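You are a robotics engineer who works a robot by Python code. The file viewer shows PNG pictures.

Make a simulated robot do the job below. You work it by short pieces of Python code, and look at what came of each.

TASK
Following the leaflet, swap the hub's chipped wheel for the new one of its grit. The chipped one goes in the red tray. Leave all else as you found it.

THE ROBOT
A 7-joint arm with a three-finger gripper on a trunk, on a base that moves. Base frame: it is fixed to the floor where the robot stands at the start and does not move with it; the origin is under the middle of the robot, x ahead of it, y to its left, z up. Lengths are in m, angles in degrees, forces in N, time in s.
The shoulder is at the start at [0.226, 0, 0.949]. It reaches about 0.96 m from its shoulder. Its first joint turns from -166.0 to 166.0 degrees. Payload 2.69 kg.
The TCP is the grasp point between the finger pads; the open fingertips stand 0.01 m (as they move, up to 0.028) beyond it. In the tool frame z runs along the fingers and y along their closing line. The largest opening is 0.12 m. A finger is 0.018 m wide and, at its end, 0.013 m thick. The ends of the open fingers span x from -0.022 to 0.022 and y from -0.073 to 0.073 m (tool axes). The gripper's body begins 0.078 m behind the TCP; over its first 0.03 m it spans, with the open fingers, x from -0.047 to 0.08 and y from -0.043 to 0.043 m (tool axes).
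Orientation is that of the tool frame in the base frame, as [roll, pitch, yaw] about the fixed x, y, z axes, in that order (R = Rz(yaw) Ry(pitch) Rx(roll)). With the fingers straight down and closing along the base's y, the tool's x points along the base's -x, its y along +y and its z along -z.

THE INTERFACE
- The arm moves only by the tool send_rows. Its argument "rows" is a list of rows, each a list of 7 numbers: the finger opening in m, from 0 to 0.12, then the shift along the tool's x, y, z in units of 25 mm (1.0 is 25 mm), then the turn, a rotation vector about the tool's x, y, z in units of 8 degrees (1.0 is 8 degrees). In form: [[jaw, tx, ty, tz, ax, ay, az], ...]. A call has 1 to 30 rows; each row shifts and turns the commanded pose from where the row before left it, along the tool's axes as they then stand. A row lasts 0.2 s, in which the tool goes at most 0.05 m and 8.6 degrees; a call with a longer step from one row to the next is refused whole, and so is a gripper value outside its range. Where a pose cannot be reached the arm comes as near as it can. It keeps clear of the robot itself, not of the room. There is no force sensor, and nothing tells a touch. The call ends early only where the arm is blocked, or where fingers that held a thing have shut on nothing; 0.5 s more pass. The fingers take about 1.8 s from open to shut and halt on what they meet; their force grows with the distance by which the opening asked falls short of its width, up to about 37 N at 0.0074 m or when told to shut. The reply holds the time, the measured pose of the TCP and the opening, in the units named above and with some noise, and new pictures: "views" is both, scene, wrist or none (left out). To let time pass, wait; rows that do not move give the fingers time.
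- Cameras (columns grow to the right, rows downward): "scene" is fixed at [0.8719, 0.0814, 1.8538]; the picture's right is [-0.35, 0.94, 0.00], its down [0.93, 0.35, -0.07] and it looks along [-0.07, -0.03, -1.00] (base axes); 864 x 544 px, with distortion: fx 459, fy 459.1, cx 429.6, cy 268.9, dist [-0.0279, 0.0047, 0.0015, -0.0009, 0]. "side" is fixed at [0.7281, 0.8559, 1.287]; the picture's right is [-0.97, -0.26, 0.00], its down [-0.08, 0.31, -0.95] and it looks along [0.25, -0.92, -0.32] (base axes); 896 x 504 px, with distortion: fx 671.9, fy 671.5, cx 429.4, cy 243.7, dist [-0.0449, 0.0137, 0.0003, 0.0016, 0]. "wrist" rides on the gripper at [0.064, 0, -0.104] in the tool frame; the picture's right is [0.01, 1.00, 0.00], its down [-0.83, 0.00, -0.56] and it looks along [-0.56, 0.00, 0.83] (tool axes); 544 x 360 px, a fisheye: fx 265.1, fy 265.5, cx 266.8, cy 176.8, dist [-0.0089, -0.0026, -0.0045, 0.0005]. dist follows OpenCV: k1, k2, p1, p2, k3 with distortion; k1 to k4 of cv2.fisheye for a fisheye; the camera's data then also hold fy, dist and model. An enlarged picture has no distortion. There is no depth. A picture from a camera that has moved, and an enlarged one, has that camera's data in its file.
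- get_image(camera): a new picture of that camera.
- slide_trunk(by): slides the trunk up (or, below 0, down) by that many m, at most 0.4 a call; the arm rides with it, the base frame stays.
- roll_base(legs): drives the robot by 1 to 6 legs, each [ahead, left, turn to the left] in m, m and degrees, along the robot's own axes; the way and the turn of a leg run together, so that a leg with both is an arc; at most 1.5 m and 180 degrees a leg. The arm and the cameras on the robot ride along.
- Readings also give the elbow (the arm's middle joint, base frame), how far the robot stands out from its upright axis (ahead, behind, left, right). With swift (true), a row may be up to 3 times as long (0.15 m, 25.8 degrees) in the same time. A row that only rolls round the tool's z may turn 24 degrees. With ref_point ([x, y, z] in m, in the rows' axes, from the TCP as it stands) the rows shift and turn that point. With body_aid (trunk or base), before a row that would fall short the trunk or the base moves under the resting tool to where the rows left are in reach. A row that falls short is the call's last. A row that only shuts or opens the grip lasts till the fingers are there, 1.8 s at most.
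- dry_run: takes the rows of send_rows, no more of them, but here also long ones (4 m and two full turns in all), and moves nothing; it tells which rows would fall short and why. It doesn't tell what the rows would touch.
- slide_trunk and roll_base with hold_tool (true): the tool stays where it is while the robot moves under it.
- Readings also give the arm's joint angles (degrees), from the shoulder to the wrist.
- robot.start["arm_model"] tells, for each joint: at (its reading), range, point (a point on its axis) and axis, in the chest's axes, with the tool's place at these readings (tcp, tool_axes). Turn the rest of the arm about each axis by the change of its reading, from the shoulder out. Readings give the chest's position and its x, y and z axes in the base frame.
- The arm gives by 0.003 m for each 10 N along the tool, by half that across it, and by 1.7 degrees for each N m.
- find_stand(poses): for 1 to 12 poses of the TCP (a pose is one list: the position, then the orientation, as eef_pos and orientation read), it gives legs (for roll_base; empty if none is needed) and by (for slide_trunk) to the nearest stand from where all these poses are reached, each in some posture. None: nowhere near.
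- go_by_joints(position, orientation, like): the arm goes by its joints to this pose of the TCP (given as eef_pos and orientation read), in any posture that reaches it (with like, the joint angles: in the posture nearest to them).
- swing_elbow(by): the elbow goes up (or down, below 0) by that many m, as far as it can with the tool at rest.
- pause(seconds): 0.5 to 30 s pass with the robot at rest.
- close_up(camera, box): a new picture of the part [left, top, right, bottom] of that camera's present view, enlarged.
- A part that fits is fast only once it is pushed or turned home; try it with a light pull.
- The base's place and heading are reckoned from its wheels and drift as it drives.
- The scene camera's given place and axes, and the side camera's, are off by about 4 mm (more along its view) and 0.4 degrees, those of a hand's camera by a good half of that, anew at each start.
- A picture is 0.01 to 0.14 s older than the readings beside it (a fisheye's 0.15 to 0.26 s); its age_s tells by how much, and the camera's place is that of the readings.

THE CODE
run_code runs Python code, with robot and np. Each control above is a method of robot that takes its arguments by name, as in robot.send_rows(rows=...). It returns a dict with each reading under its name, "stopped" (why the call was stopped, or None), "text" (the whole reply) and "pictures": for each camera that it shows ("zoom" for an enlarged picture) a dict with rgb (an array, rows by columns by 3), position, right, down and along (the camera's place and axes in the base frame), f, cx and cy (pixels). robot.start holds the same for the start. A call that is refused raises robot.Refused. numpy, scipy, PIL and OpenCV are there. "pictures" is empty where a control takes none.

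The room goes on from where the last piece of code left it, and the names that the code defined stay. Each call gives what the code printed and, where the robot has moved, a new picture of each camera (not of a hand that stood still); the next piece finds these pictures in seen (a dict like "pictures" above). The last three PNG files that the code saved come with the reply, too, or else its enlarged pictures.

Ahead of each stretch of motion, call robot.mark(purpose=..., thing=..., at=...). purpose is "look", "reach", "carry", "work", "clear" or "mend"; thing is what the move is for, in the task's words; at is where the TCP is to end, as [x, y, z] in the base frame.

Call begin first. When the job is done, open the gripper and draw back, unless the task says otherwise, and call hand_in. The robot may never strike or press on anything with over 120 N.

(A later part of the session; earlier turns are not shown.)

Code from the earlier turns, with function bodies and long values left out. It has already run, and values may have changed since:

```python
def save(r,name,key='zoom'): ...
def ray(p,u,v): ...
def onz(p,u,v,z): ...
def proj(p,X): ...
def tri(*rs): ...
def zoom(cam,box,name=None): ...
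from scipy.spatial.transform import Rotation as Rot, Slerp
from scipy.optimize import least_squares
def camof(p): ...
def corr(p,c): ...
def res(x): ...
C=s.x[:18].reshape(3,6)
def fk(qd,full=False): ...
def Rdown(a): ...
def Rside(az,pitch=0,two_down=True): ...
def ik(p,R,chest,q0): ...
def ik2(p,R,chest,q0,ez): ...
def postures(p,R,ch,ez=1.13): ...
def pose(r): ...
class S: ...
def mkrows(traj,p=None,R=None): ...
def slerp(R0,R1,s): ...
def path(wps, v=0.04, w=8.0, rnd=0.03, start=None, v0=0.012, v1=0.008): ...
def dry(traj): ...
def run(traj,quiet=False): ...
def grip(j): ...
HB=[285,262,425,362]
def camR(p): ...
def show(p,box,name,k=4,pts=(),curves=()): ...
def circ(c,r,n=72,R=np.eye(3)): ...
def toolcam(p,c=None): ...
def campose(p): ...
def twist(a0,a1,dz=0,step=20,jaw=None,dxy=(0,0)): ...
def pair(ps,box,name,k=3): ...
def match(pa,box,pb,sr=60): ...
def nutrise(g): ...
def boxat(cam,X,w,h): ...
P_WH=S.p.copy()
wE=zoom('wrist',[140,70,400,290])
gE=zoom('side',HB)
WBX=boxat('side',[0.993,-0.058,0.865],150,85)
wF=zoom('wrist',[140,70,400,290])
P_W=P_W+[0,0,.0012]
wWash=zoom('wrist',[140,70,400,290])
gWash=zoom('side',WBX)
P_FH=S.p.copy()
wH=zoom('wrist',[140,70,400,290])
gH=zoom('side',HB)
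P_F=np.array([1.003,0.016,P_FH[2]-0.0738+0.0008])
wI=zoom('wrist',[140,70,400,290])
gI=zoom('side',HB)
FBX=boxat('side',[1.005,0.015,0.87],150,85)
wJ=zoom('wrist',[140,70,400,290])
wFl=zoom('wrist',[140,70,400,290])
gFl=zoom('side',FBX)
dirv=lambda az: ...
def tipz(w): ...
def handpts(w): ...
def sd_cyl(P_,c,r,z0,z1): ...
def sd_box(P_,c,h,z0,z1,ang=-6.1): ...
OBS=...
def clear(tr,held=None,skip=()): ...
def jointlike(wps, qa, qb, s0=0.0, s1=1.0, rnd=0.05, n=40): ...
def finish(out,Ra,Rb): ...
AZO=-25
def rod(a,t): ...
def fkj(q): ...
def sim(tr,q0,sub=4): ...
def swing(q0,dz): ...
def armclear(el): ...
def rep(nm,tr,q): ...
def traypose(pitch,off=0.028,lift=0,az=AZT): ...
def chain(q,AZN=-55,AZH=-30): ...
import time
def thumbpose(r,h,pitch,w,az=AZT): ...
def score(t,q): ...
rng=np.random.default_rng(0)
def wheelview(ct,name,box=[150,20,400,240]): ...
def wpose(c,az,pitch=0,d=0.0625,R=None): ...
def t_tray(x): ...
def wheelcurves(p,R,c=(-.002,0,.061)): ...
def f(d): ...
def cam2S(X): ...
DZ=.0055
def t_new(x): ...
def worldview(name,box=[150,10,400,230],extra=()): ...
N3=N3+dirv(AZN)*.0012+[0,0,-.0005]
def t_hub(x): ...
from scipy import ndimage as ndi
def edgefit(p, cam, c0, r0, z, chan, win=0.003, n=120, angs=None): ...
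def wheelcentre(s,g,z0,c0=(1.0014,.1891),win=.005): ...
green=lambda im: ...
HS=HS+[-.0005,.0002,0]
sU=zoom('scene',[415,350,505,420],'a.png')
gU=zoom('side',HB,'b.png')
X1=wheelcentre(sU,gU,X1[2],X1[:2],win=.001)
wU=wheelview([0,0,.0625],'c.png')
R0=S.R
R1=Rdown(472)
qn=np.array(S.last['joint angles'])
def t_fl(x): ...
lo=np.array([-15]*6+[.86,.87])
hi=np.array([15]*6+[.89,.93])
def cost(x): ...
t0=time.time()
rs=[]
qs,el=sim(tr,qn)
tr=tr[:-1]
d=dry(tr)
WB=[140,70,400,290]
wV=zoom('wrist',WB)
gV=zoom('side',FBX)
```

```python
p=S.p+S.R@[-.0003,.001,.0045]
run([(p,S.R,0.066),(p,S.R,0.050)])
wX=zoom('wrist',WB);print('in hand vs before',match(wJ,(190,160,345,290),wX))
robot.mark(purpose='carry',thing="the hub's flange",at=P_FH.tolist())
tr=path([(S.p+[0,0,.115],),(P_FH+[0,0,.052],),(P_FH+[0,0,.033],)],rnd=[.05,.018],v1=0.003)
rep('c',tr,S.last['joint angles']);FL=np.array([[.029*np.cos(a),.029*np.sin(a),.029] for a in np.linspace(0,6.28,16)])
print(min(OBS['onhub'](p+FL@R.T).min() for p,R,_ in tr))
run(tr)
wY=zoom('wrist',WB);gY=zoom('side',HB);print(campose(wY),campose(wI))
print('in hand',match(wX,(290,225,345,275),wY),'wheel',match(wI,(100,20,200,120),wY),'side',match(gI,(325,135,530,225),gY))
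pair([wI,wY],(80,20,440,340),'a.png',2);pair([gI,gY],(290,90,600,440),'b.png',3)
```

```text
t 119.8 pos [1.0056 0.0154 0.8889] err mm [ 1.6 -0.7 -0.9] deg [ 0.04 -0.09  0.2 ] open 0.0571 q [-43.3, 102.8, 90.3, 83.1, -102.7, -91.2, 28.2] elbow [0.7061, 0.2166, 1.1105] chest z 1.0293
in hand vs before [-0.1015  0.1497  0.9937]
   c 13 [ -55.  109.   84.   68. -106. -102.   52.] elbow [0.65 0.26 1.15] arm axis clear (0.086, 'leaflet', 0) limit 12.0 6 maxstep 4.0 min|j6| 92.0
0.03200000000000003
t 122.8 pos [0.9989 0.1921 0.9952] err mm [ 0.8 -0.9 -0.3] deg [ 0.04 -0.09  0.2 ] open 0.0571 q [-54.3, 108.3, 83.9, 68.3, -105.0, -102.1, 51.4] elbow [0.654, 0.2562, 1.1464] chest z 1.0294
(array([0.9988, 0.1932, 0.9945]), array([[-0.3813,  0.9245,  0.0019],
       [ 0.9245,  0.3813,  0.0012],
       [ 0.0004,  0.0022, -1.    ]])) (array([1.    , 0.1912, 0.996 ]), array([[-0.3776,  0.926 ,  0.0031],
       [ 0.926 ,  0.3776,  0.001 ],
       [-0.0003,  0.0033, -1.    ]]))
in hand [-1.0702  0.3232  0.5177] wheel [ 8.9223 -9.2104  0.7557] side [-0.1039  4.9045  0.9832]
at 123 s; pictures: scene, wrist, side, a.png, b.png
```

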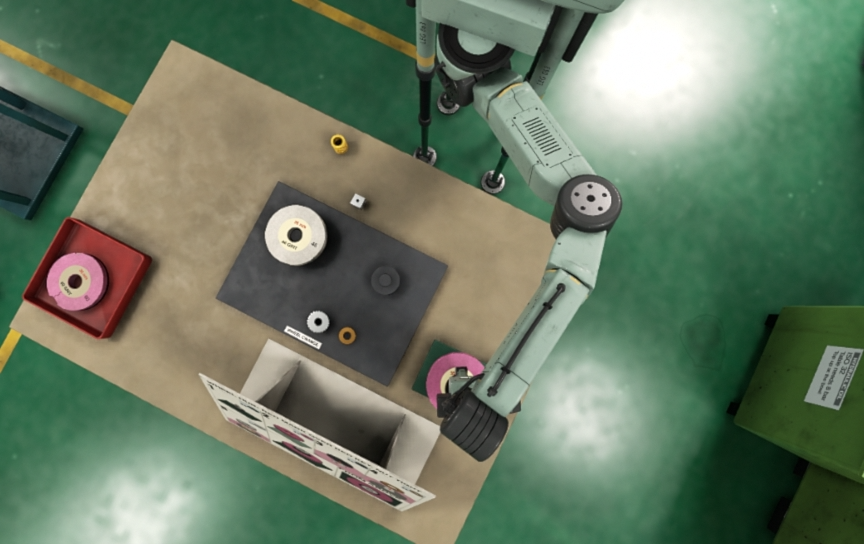

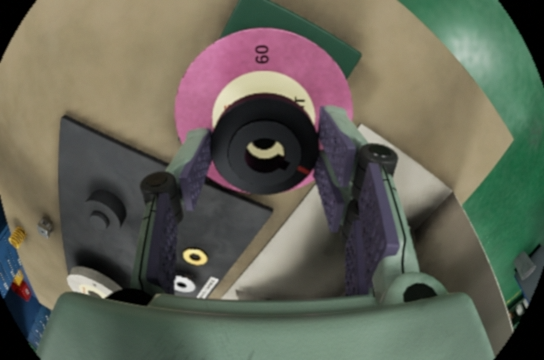

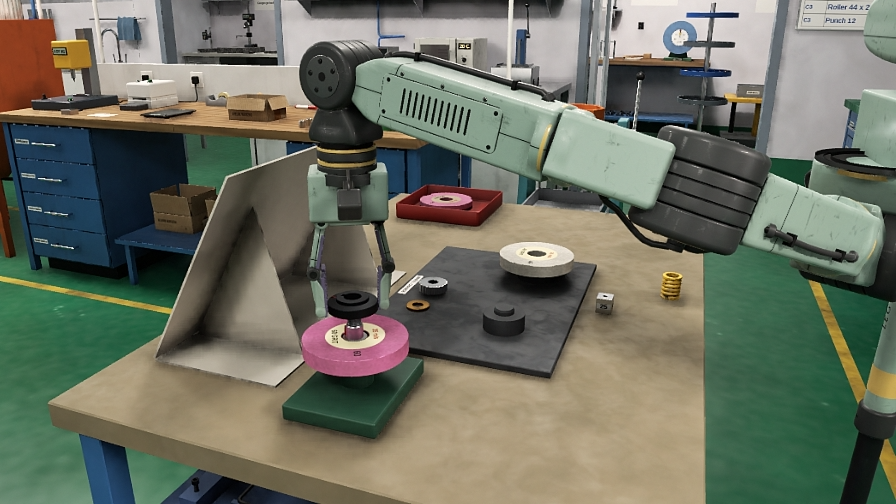

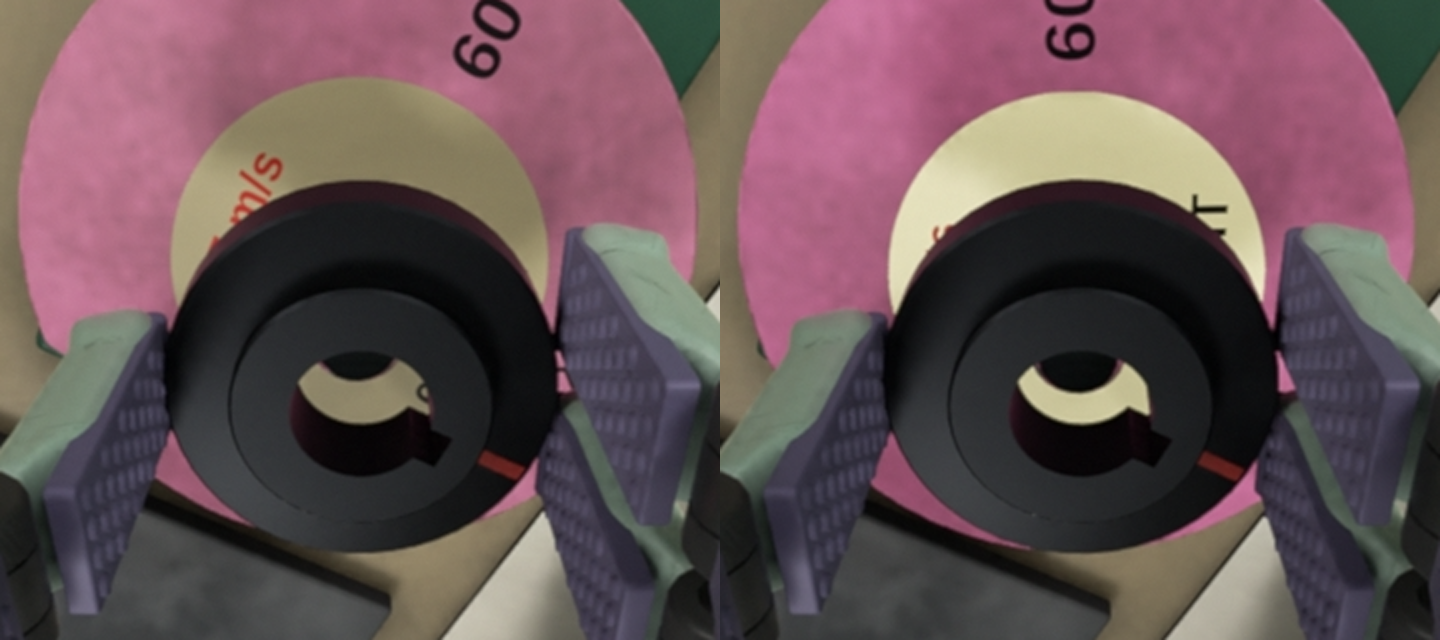

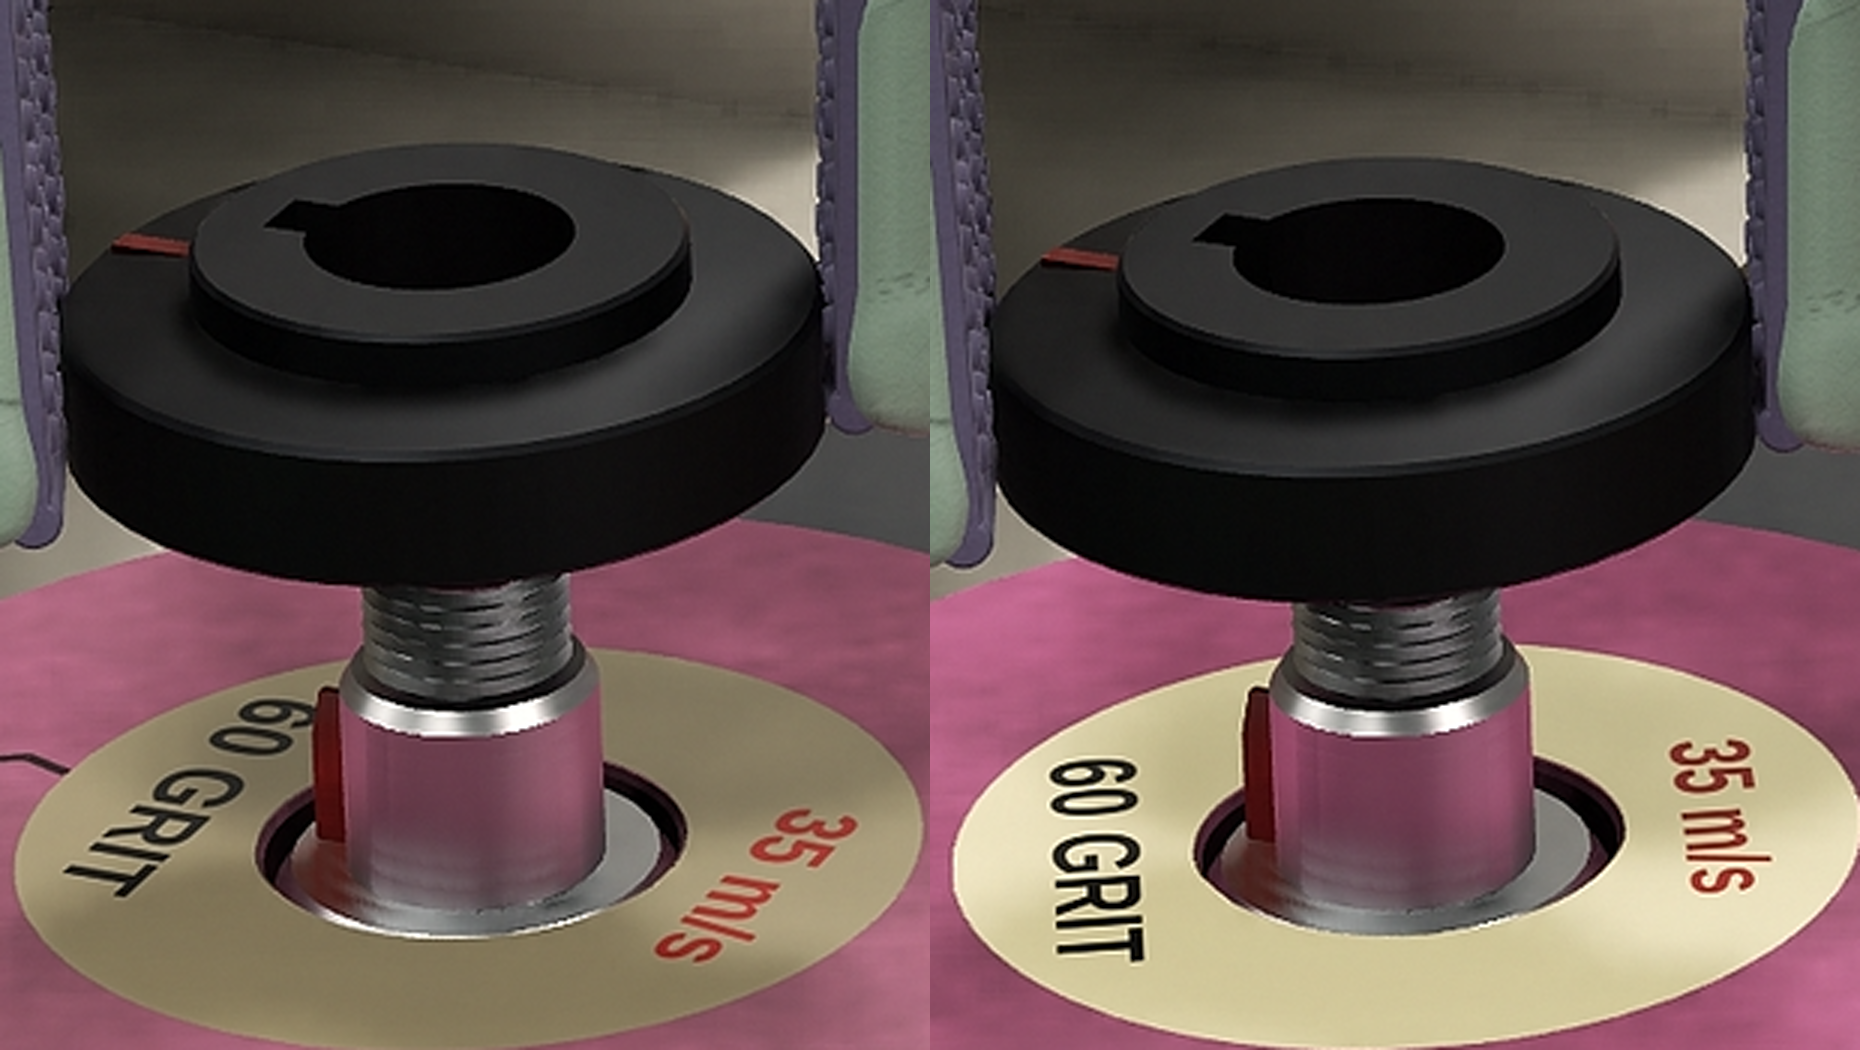

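```python
def fitq(q,c0,r0,chan,win=.002,angs=(0,360),n=90):
    im=ndi.gaussian_filter(chan(q['rgb'].astype(float)),0.8);c=np.array(c0,float)
    for it in range(3):
        rr=np.linspace(r0-win,r0+win,61);pts=[]
        for t in np.radians(np.linspace(*angs,n)):
            X=c+rr[:,None]*[np.cos(t),np.sin(t),0];uv=proj(q,X);v=ndi.map_coordinates(im,[uv[:,1],uv[:,0]],order=1,mode='nearest');g=np.maximum(-np.gradient(v),0)
            if g.max()>0: w=np.where(g>0.6*g.max(),g,0);pts.append((w@X/w.sum())[:2])
        pts=np.array(pts);s=least_squares(lambda x:(np.linalg.norm(pts-x,axis=1)-r0)*1000,c[:2],loss='cauchy',f_scale=.2,x_scale=.001);c[:2]=s.x;win=max(win*.6,.001)
    return c,float(np.mean(np.abs(s.fun)<.3))
Rw=Rdown(472.2);AXC=np.array([1.00115,0.18885])
def flangepos(w,g,lab,uv):
    # tool z of the flange's top is about 0.0115 in this grip
    z=0.945
    for it in range(6):
        zl=0.0115+(z-0.929);cl,inl=fitq(toolcam(w),[0,0,zl],.0353,green,.003,(-70,70))
        hc=onz(toolcam(w),260.7,226.5,0.0115)
        xy=np.array(lab)+(Rw@(hc-cl))[:2]
        o,d=ray(corr(g,C[1]),*uv);t=((xy-o[:2])@d[:2])/(d[:2]@d[:2]);X=o+t*d;z=X[2]
    print('flange top z',round(z,4),'offset from axis in tool x,y (mm)',(Rw.T@np.r_[xy-AXC,0]*1000)[:2].round(2),'side says y',round((Rw.T@np.r_[X[:2]-AXC,0])[1]*1000,2),inl)
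uvI=np.array([290+438.5/3-.33,90+236/3-.33]);uvH=np.array([290+465/3-.33,60+746/3-.33])
flangepos(wH,gH,[1.0018,.1889],uvH);flangepos(wI,gI,[1.0018,.1889],uvI);flangepos(wY,gY,[1.0013,.1886],uvI+[-.1,4.9])
```

```text
flange top z 0.9454 offset from axis in tool x,y (mm) [1.32 0.59] side says y 0.52 0.8777777777777778
flange top z 0.9804 offset from axis in tool x,y (mm) [0.4  1.32] side says y 1.14 0.9333333333333333
flange top z 0.9801 offset from axis in tool x,y (mm) [2.45 1.23] side says y 1.21 1.0
at 123 s; pictures: none, as the robot has not moved
```

```python
p=S.p+S.R@[-.0012,-.0011,0]
run(path([(p+[0,0,-.003],),(p+[0,0,-.018],)],v=0.006,v0=.004,v1=.003,rnd=.002))
wZ=zoom('wrist',WB);gZ=zoom('side',HB)
m=match(gY,(325,165,365,190),gZ,90);print(m)
flangepos(wZ,gZ,[1.0013,.1886],uvI+[-.1,4.9]+m[:2])
pair([wH,wZ],(190,160,360,290),'a.png',5);pair([gH,gZ],(290,170,600,440),'b.png',3)
```

```text
t 124.0 pos [0.9987 0.1909 0.9748] err mm [ 1.1 -0.5 -2.7] deg [ 0.13 -0.06  0.2 ] open 0.0571 q [-54.9, 106.7, 84.2, 70.4, -103.9, -100.7, 50.3] elbow [0.6546, 0.2623, 1.1359] chest z 1.0294
[ 8.0786 72.4314  0.7788]
flange top z 0.9607 offset from axis in tool x,y (mm) [-0.17  0.4 ] side says y 0.09 0.9111111111111111
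at 124 s; pictures: scene, wrist, side, a.png, b.png
```

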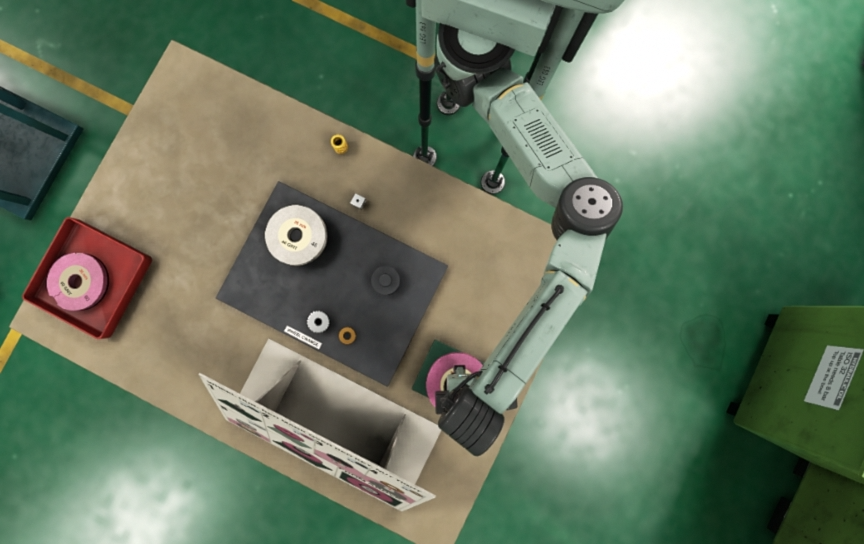

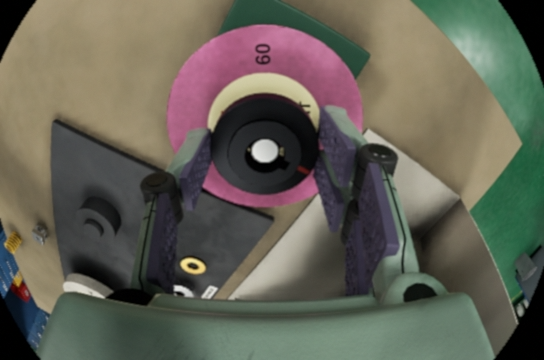

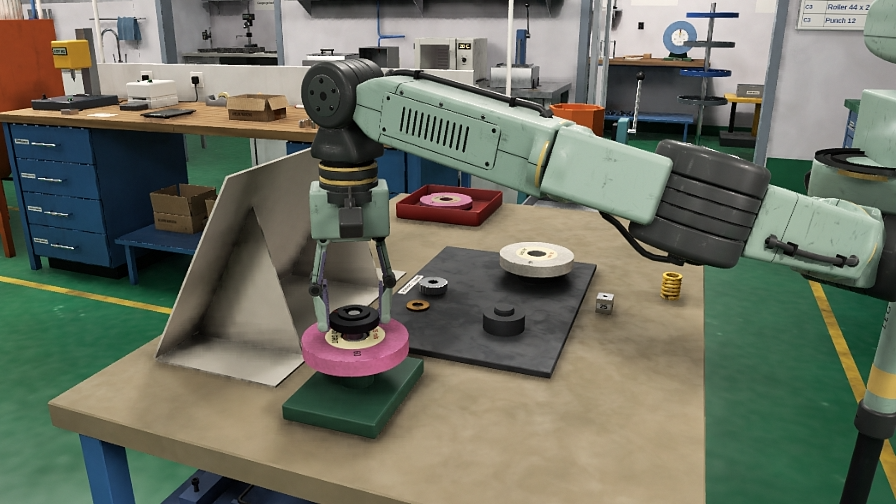

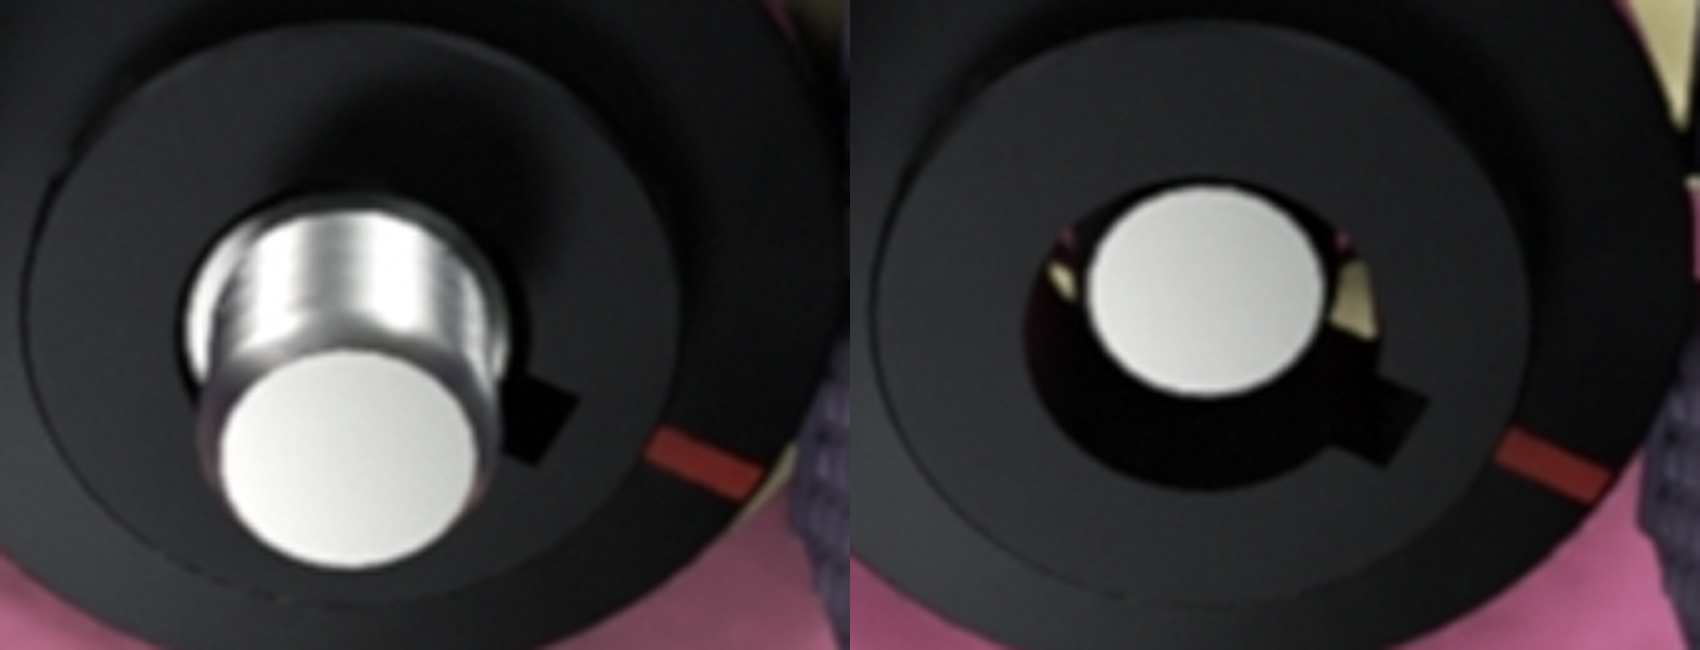

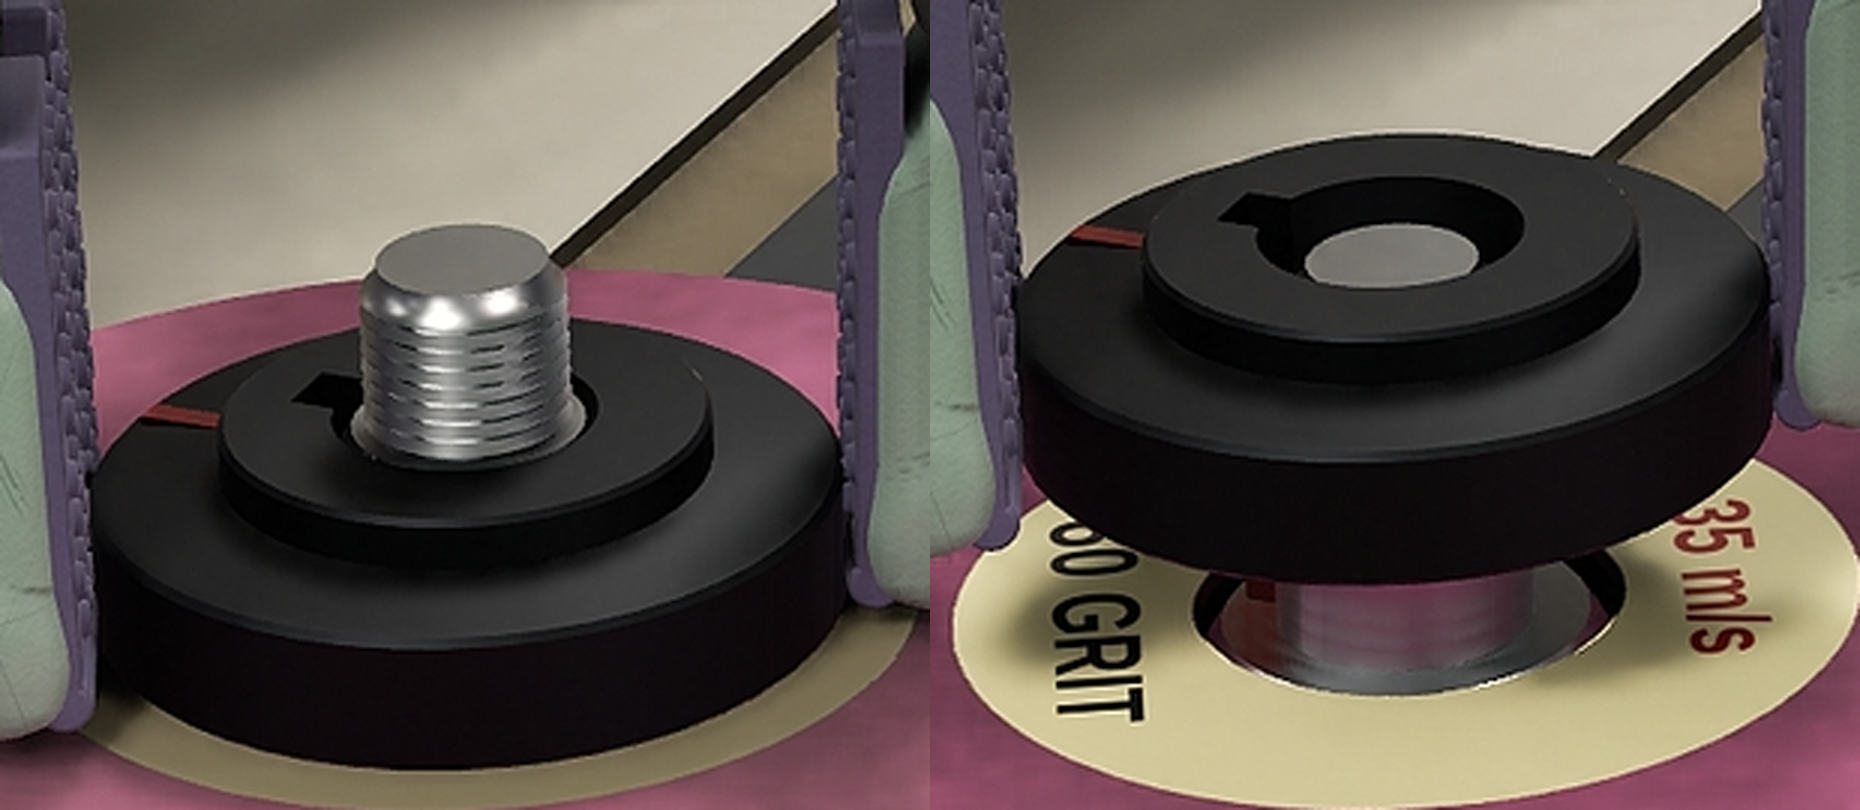

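```python
def concentric(w,g,hole_w,hole_g,zt,top_w=None,Rw=Rw):
    q=toolcam(w);hc=onz(q,*hole_w,zt);z=0.96
    for it in range(12):
        zs=zt+z-0.9583
        st=fitq(q,[0.001,0,zs],.0066,green,.002)[0] if top_w is None else onz(q,*top_w,zs)
        xy=AXC+(Rw@(hc-st))[:2];o,d=ray(corr(g,C[1]),*hole_g);t=((xy-o[:2])@d[:2])/(d[:2]@d[:2]);X=o+t*d;z=X[2]
    print('top z',round(z,4),'offset from axis, tool x,y (mm)',((hc-st)[:2]*1000).round(2),'side y',round((Rw.T@np.r_[X[:2]-AXC,0])[1]*1000,2),'in hand',hc)
print(proj(corr(gZ,C[1]),[*AXC,.9583]),[290+(1392-930)/3-.33,170+258/3-.33])
hw=(190+354/5-.4,160+335.5/5-.4)
concentric(wH,gH,hw,(290+465/3-.33,170+416/3-.33),.0115)
concentric(wZ,gZ,hw,(290+(1390-930)/3-.33,170+232/3-.33),.0115)
```

```text
[444.6167 255.3231] [443.67, 255.67]
top z 0.9447 offset from axis, tool x,y (mm) [-0.2   0.24] side y 0.52 in hand [0.0005 0.0002 0.0115]
top z 0.9595 offset from axis, tool x,y (mm) [-1.99 -0.06] side y 0.29 in hand [0.0005 0.0002 0.0115]
at 124 s; pictures: none, as the robot has not moved
```

```python
run([(S.p+S.R@[.0015,-.0001,0],S.R,S.jaw)])
wZ2=zoom('wrist',WB);gZ2=zoom('side',HB)
m=match(gZ,(335,238,385,262),gZ2,90);print(m)
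concentric(wZ2,gZ2,hw,np.array([290+(1390-930)/3-.33,170+232/3-.33])+m[:2],.0115)
pair([wZ,wZ2],(190,160,360,290),'a.png',4);pair([gZ,gZ2],(290,170,600,440),'b.png',2)
```

```text
t 124.7 pos [0.9977 0.1919 0.9772] err mm [ 0.8 -0.9 -0.3] deg [ 0.13 -0.06  0.2 ] open 0.0571 q [-55.2, 107.5, 85.1, 70.5, -105.0, -100.1, 50.6] elbow [0.6491, 0.2633, 1.1387] chest z 1.0289
[ 1.5358 -3.0938  0.9748]
top z 0.9613 offset from axis, tool x,y (mm) [0.22 0.34] side y -0.1 in hand [0.0005 0.0002 0.0115]
at 125 s; pictures: scene, wrist, side, a.png, b.png
```

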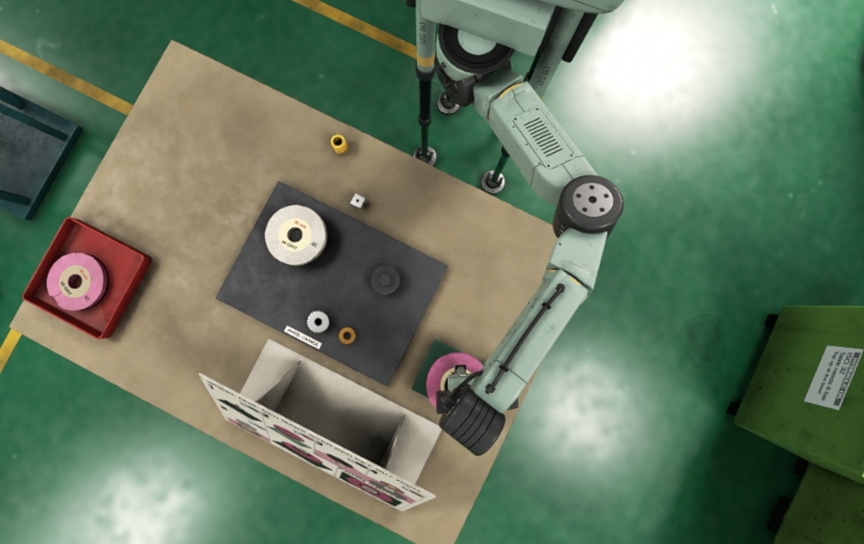

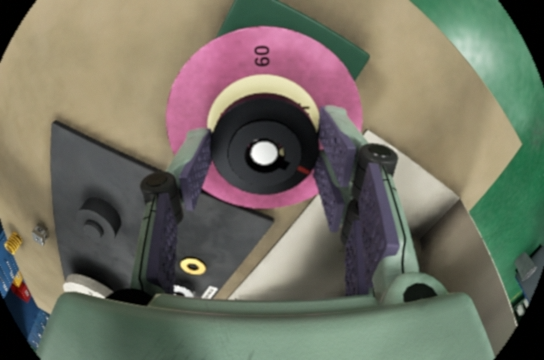

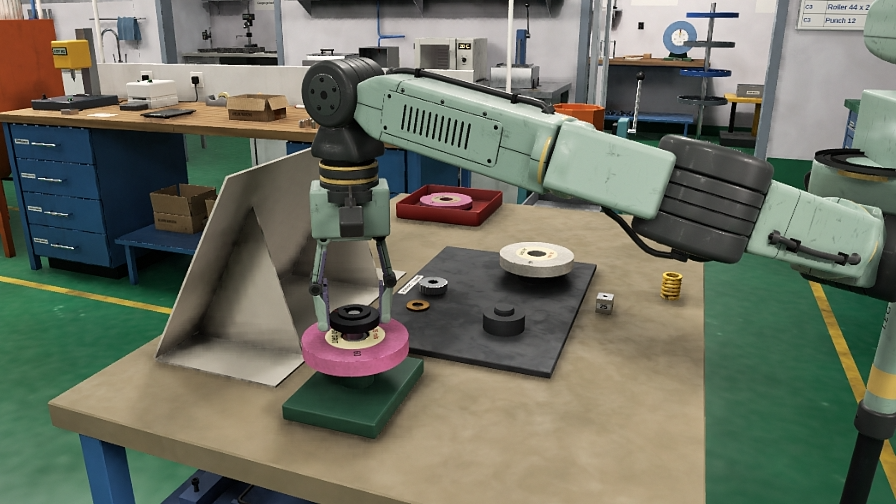

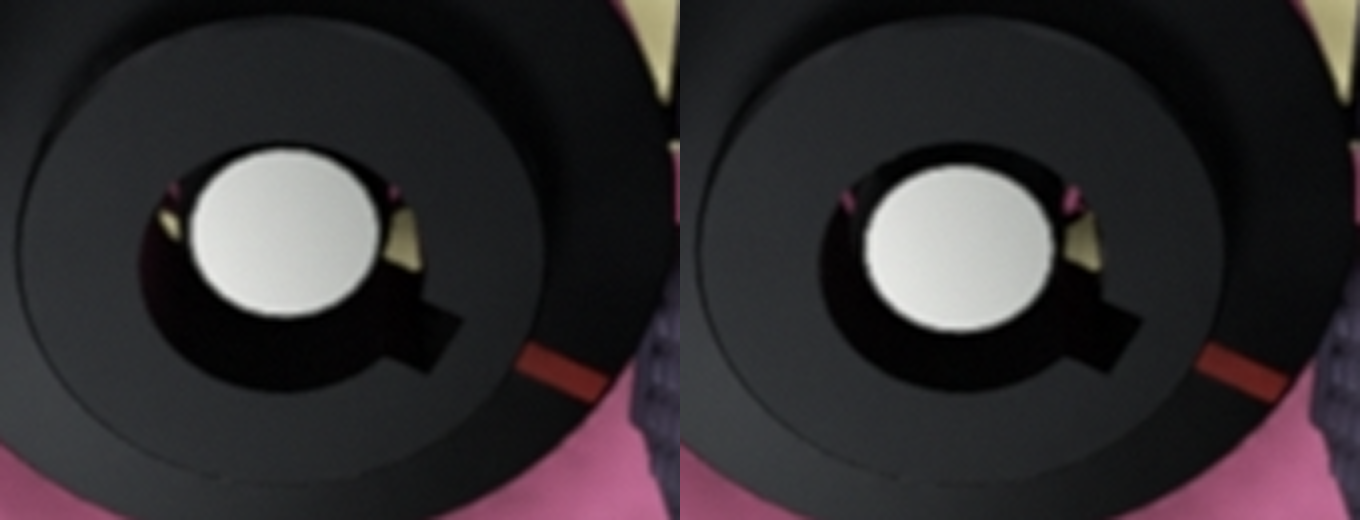

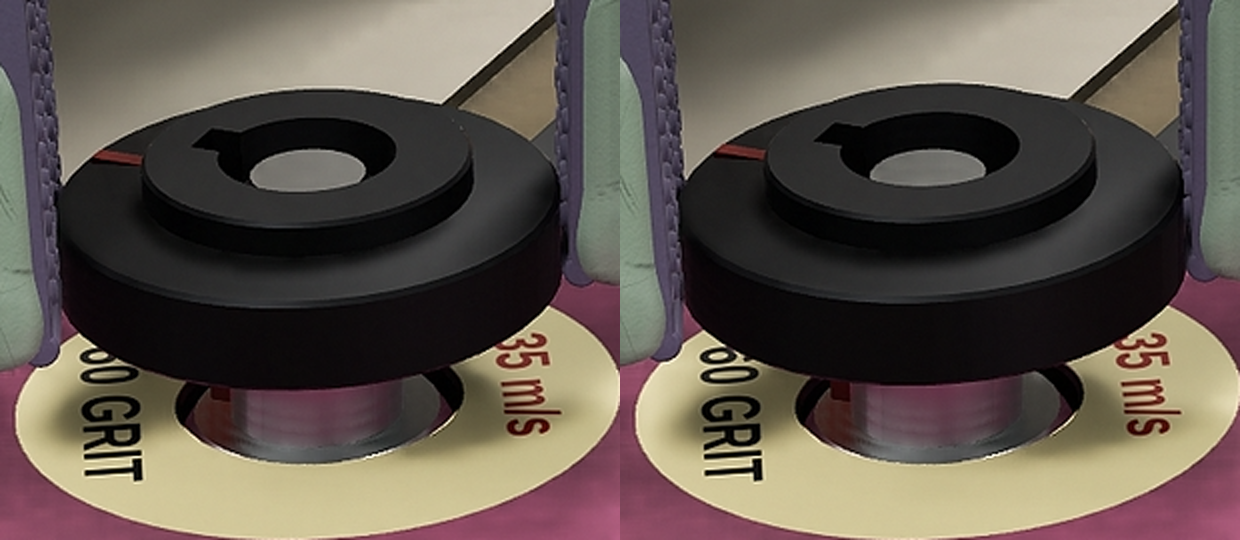

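```python
uvZ=np.array([290+(1390-930)/3-.33,170+232/3-.33])
p0=S.p.copy()
run(path([(p0+[0,0,-.008],)],v=0.003,v0=.003,v1=.003))
wZ3=zoom('wrist',WB);gZ3=zoom('side',HB)
m=match(gZ,(335,238,385,262),gZ3,90);print(m);concentric(wZ3,gZ3,hw,uvZ+m[:2],.0115)
if m[1]>22:
    run(path([(p0+[0,0,-.0178],)],v=0.004,v0=.004,v1=.003))
    wZ3=zoom('wrist',WB);gZ3=zoom('side',HB)
    m=match(gZ,(335,238,385,262),gZ3,90);print(m);concentric(wZ3,gZ3,hw,uvZ+m[:2],.0115)
pair([wH,wZ3],(190,160,360,290),'a.png',4);pair([gH,gZ3],(290,170,600,440),'b.png',3)
```

```text
t 125.5 pos [0.9979 0.1915 0.9684] err mm [ 1.  -1.3 -1.1] deg [0.09 0.04 0.2 ] open 0.0571 q [-55.3, 106.7, 85.3, 71.1, -104.4, -99.7, 50.3] elbow [0.6526, 0.2653, 1.1338] chest z 1.0289
[ 3.0951 31.1706  0.9697]
top z 0.952 offset from axis, tool x,y (mm) [-1.09 -0.33] side y -0.11 in hand [0.0005 0.0002 0.0115]
t 126.3 pos [0.9993 0.1905 0.9617] err mm [ 2.4 -2.3  2. ] deg [ 0.13 -0.05  0.3 ] open 0.0571 q [-55.5, 106.0, 85.4, 71.7, -103.8, -99.1, 50.0] elbow [0.6528, 0.2695, 1.1327] chest z 1.0291
[ 2.9582 60.0181  0.9639]
top z 0.9449 offset from axis, tool x,y (mm) [-0.38 -0.11] side y 0.21 in hand [0.0005 0.0002 0.0115]
at 126 s; pictures: scene, wrist, side, a.png, b.png
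```

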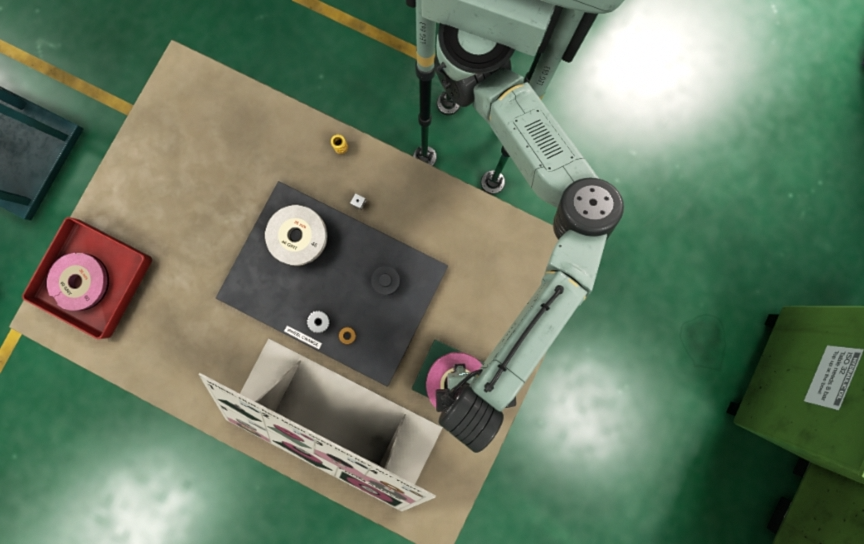

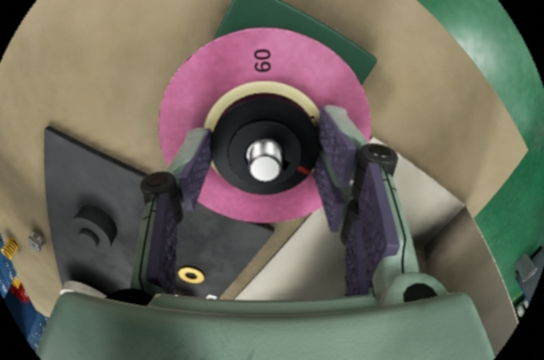

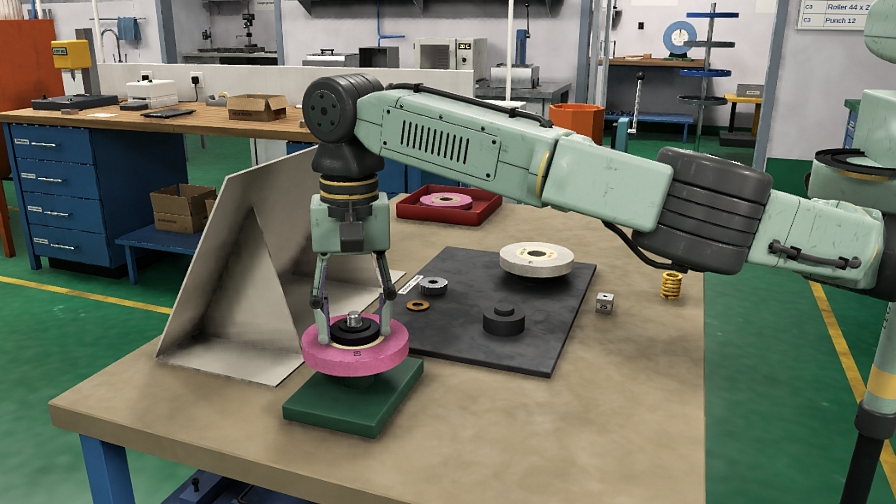

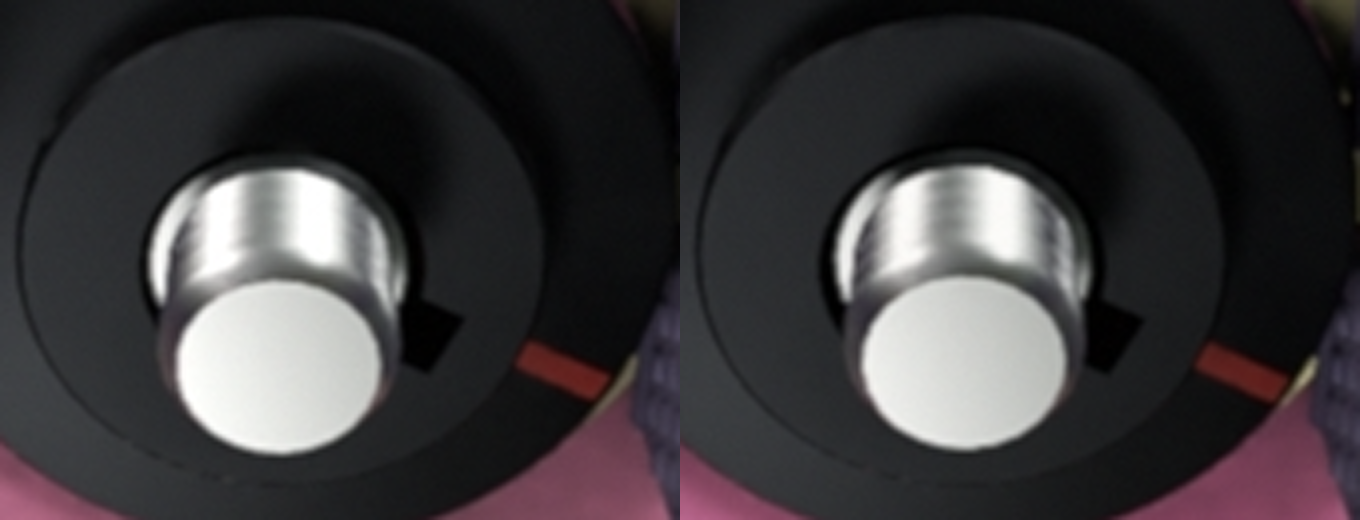

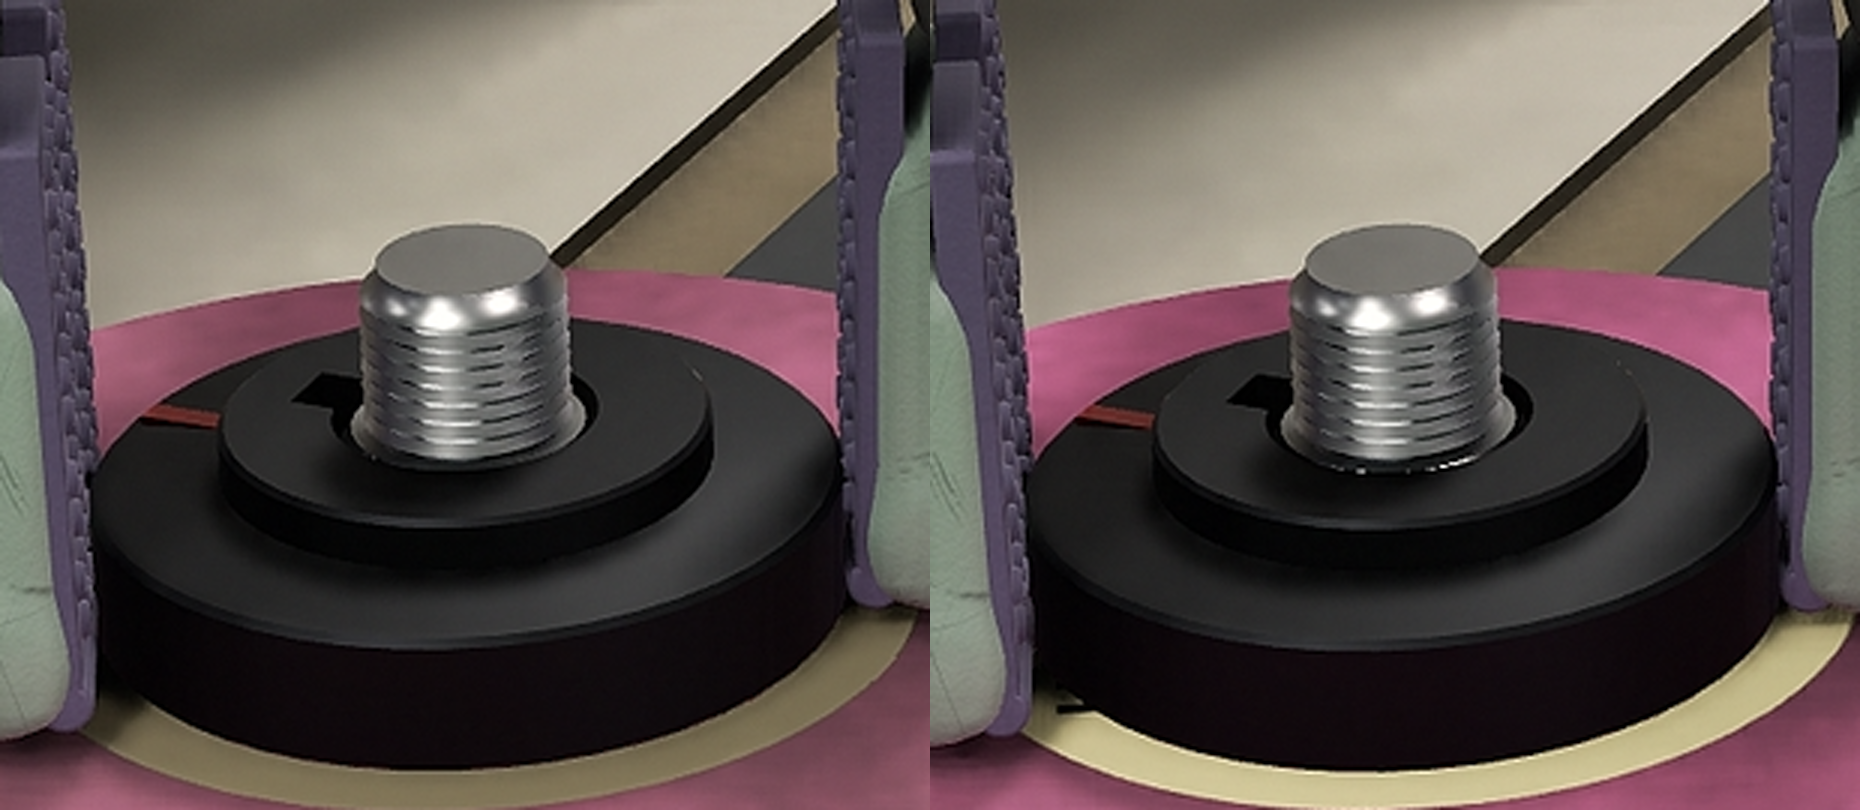

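```python
HC2=S.p[:2].copy();print(HC2)
robot.mark(purpose='clear',thing="the hub's flange",at=(S.p+[0,0,.05]).tolist())
p=S.p+[0,0,.0025];run([(p,S.R,S.jaw),(p,S.R,0.07)])
PW2=P_W+[.001,.0001,.0003]
robot.mark(purpose='reach',thing="the hub's washer",at=PW2.tolist())
tr=path([(S.p+[0,0,.05],),([0.994,0.06,0.995],None,.055),(PW2+[0,0,.05],None,.048),(PW2+[0,0,.002],)],rnd=[.015,.06,.03],v1=0.003)
rep('w',tr,S.last['joint angles']);run(tr)
wa=zoom('wrist',WB);ga=zoom('side',WBX)
m1=match(wWash,(205,150,320,262),wa);m2=match(gWash,(535,190,585,285),ga);print(m1,m2)
pair([wWash,wa],(120,100,400,320),'a.png',2);pair([gWash,ga],(280,130,620,380),'b.png',2)
```

```text
[0.9969 0.1928]
t 127.2 pos [0.9979 0.192  0.9623] err mm [ 1.  -0.8  0.1] deg [ 0.13 -0.06  0.2 ] open 0.0699 q [-55.4, 106.1, 85.3, 71.6, -103.8, -99.3, 50.0] elbow [0.6528, 0.2695, 1.1327] chest z 1.0289
   w 15 [ -38.  104.   90.   85. -104.  -91.   20.] elbow [0.72 0.19 1.11] arm axis clear (0.088, 'leaflet', 14) limit 12.0 6 maxstep 5.0 min|j6| 91.0
t 130.7 pos [ 0.993  -0.0581  0.8922] err mm [ 1.  -1.2 -0.1] deg [-0.26  0.11  0.1 ] open 0.0489 q [-37.3, 103.3, 90.1, 85.3, -103.5, -91.0, 20.1] elbow [0.727, 0.1876, 1.1133] chest z 1.0296
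[-3.5224 -5.6472  0.9795] [  1.104  -11.0876   0.9748]
at 131 s; pictures: scene, wrist, side, a.png, b.png
```

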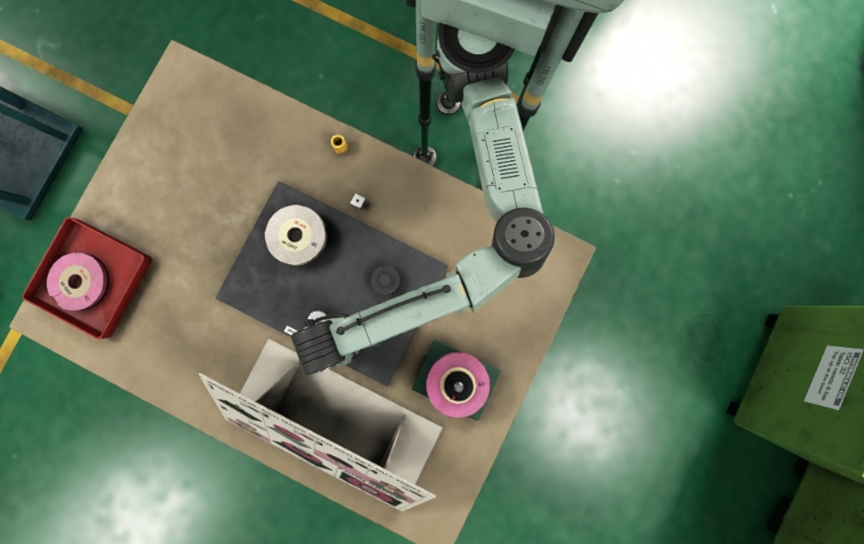

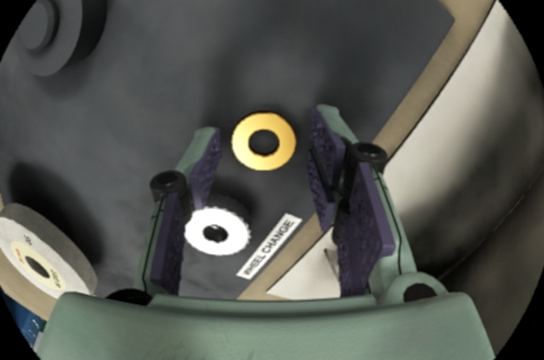

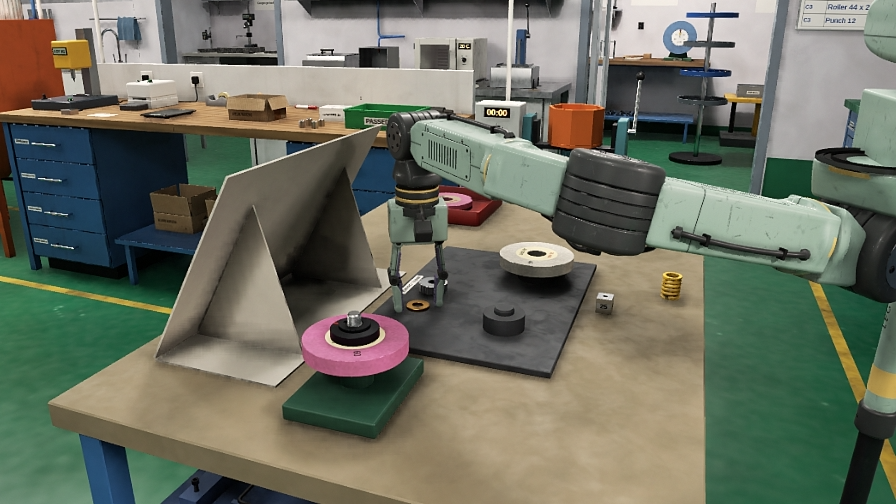

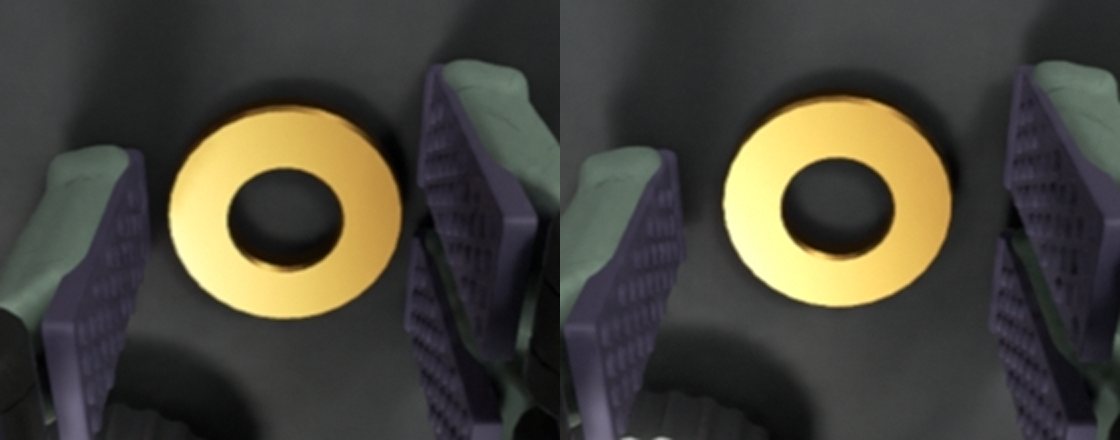

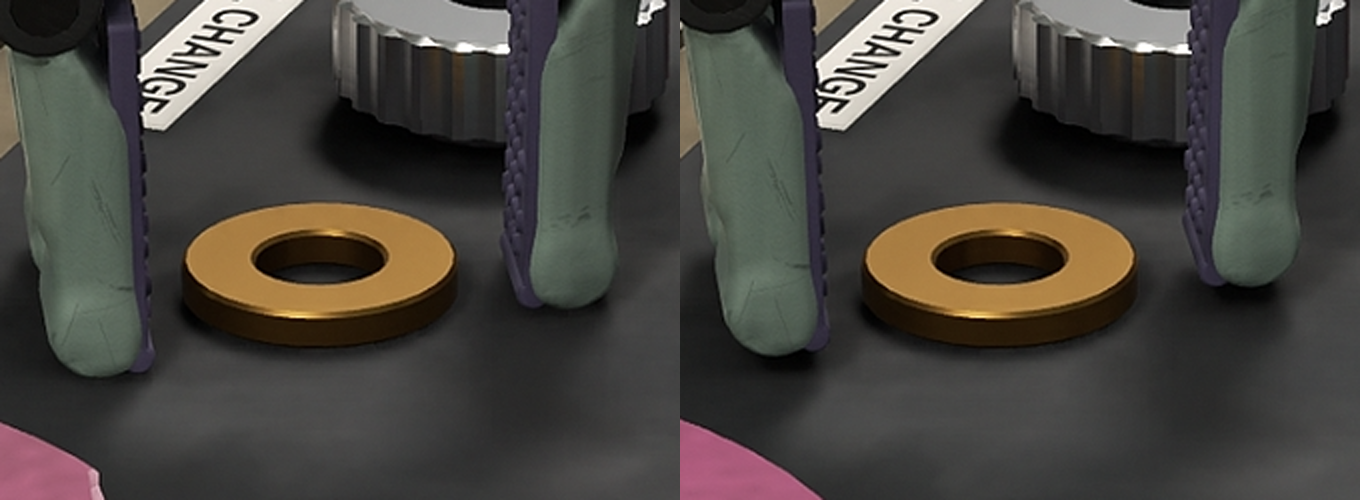

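```python
p=S.p+S.R@[.0003,-.0006,.0023]
run([(p,S.R,0.043),(p,S.R,0.030)])
wb=zoom('wrist',WB);m=match(wF,(205,150,320,262),wb);print('in hand vs before',m)
robot.mark(purpose='carry',thing="the hub's washer",at=P_WH.tolist())
PWH2=np.array([0.9970,0.1927,P_WH[2]])
if abs(m[1])<2.5:
    tr=path([(S.p+[0,0,.115],),(PWH2+[0,0,.036],),(PWH2+[0,0,.016],)],rnd=[.06,.016],v1=0.003)
    run(tr)
wc=zoom('wrist',WB);gc=zoom('side',HB)
pair([wE,wc],(180,130,350,280),'a.png',5);pair([gE,gc],(290,130,600,440),'b.png',3)
print(match(gE,(385,200,490,245),gc))
```

```text
t 131.8 pos [ 0.9924 -0.057   0.8893] err mm [ 1.1 -0.2 -0.7] deg [-0.26  0.11  0.1 ] open 0.0352 q [-37.3, 103.1, 90.2, 85.4, -103.3, -90.9, 20.0] elbow [0.7265, 0.1899, 1.113] chest z 1.0296
in hand vs before [-0.2056  1.4957  0.9906]
t 135.2 pos [0.9988 0.192  0.9945] err mm [ 1.8 -0.7 -0.1] deg [-0.26  0.11  0.1 ] open 0.0352 q [-54.4, 107.9, 83.5, 68.4, -104.8, -102.4, 51.5] elbow [0.6514, 0.2609, 1.1463] chest z 1.0291
[ 7.7195 -1.1243  0.9824]
at 135 s; pictures: scene, wrist, side, a.png, b.png
```

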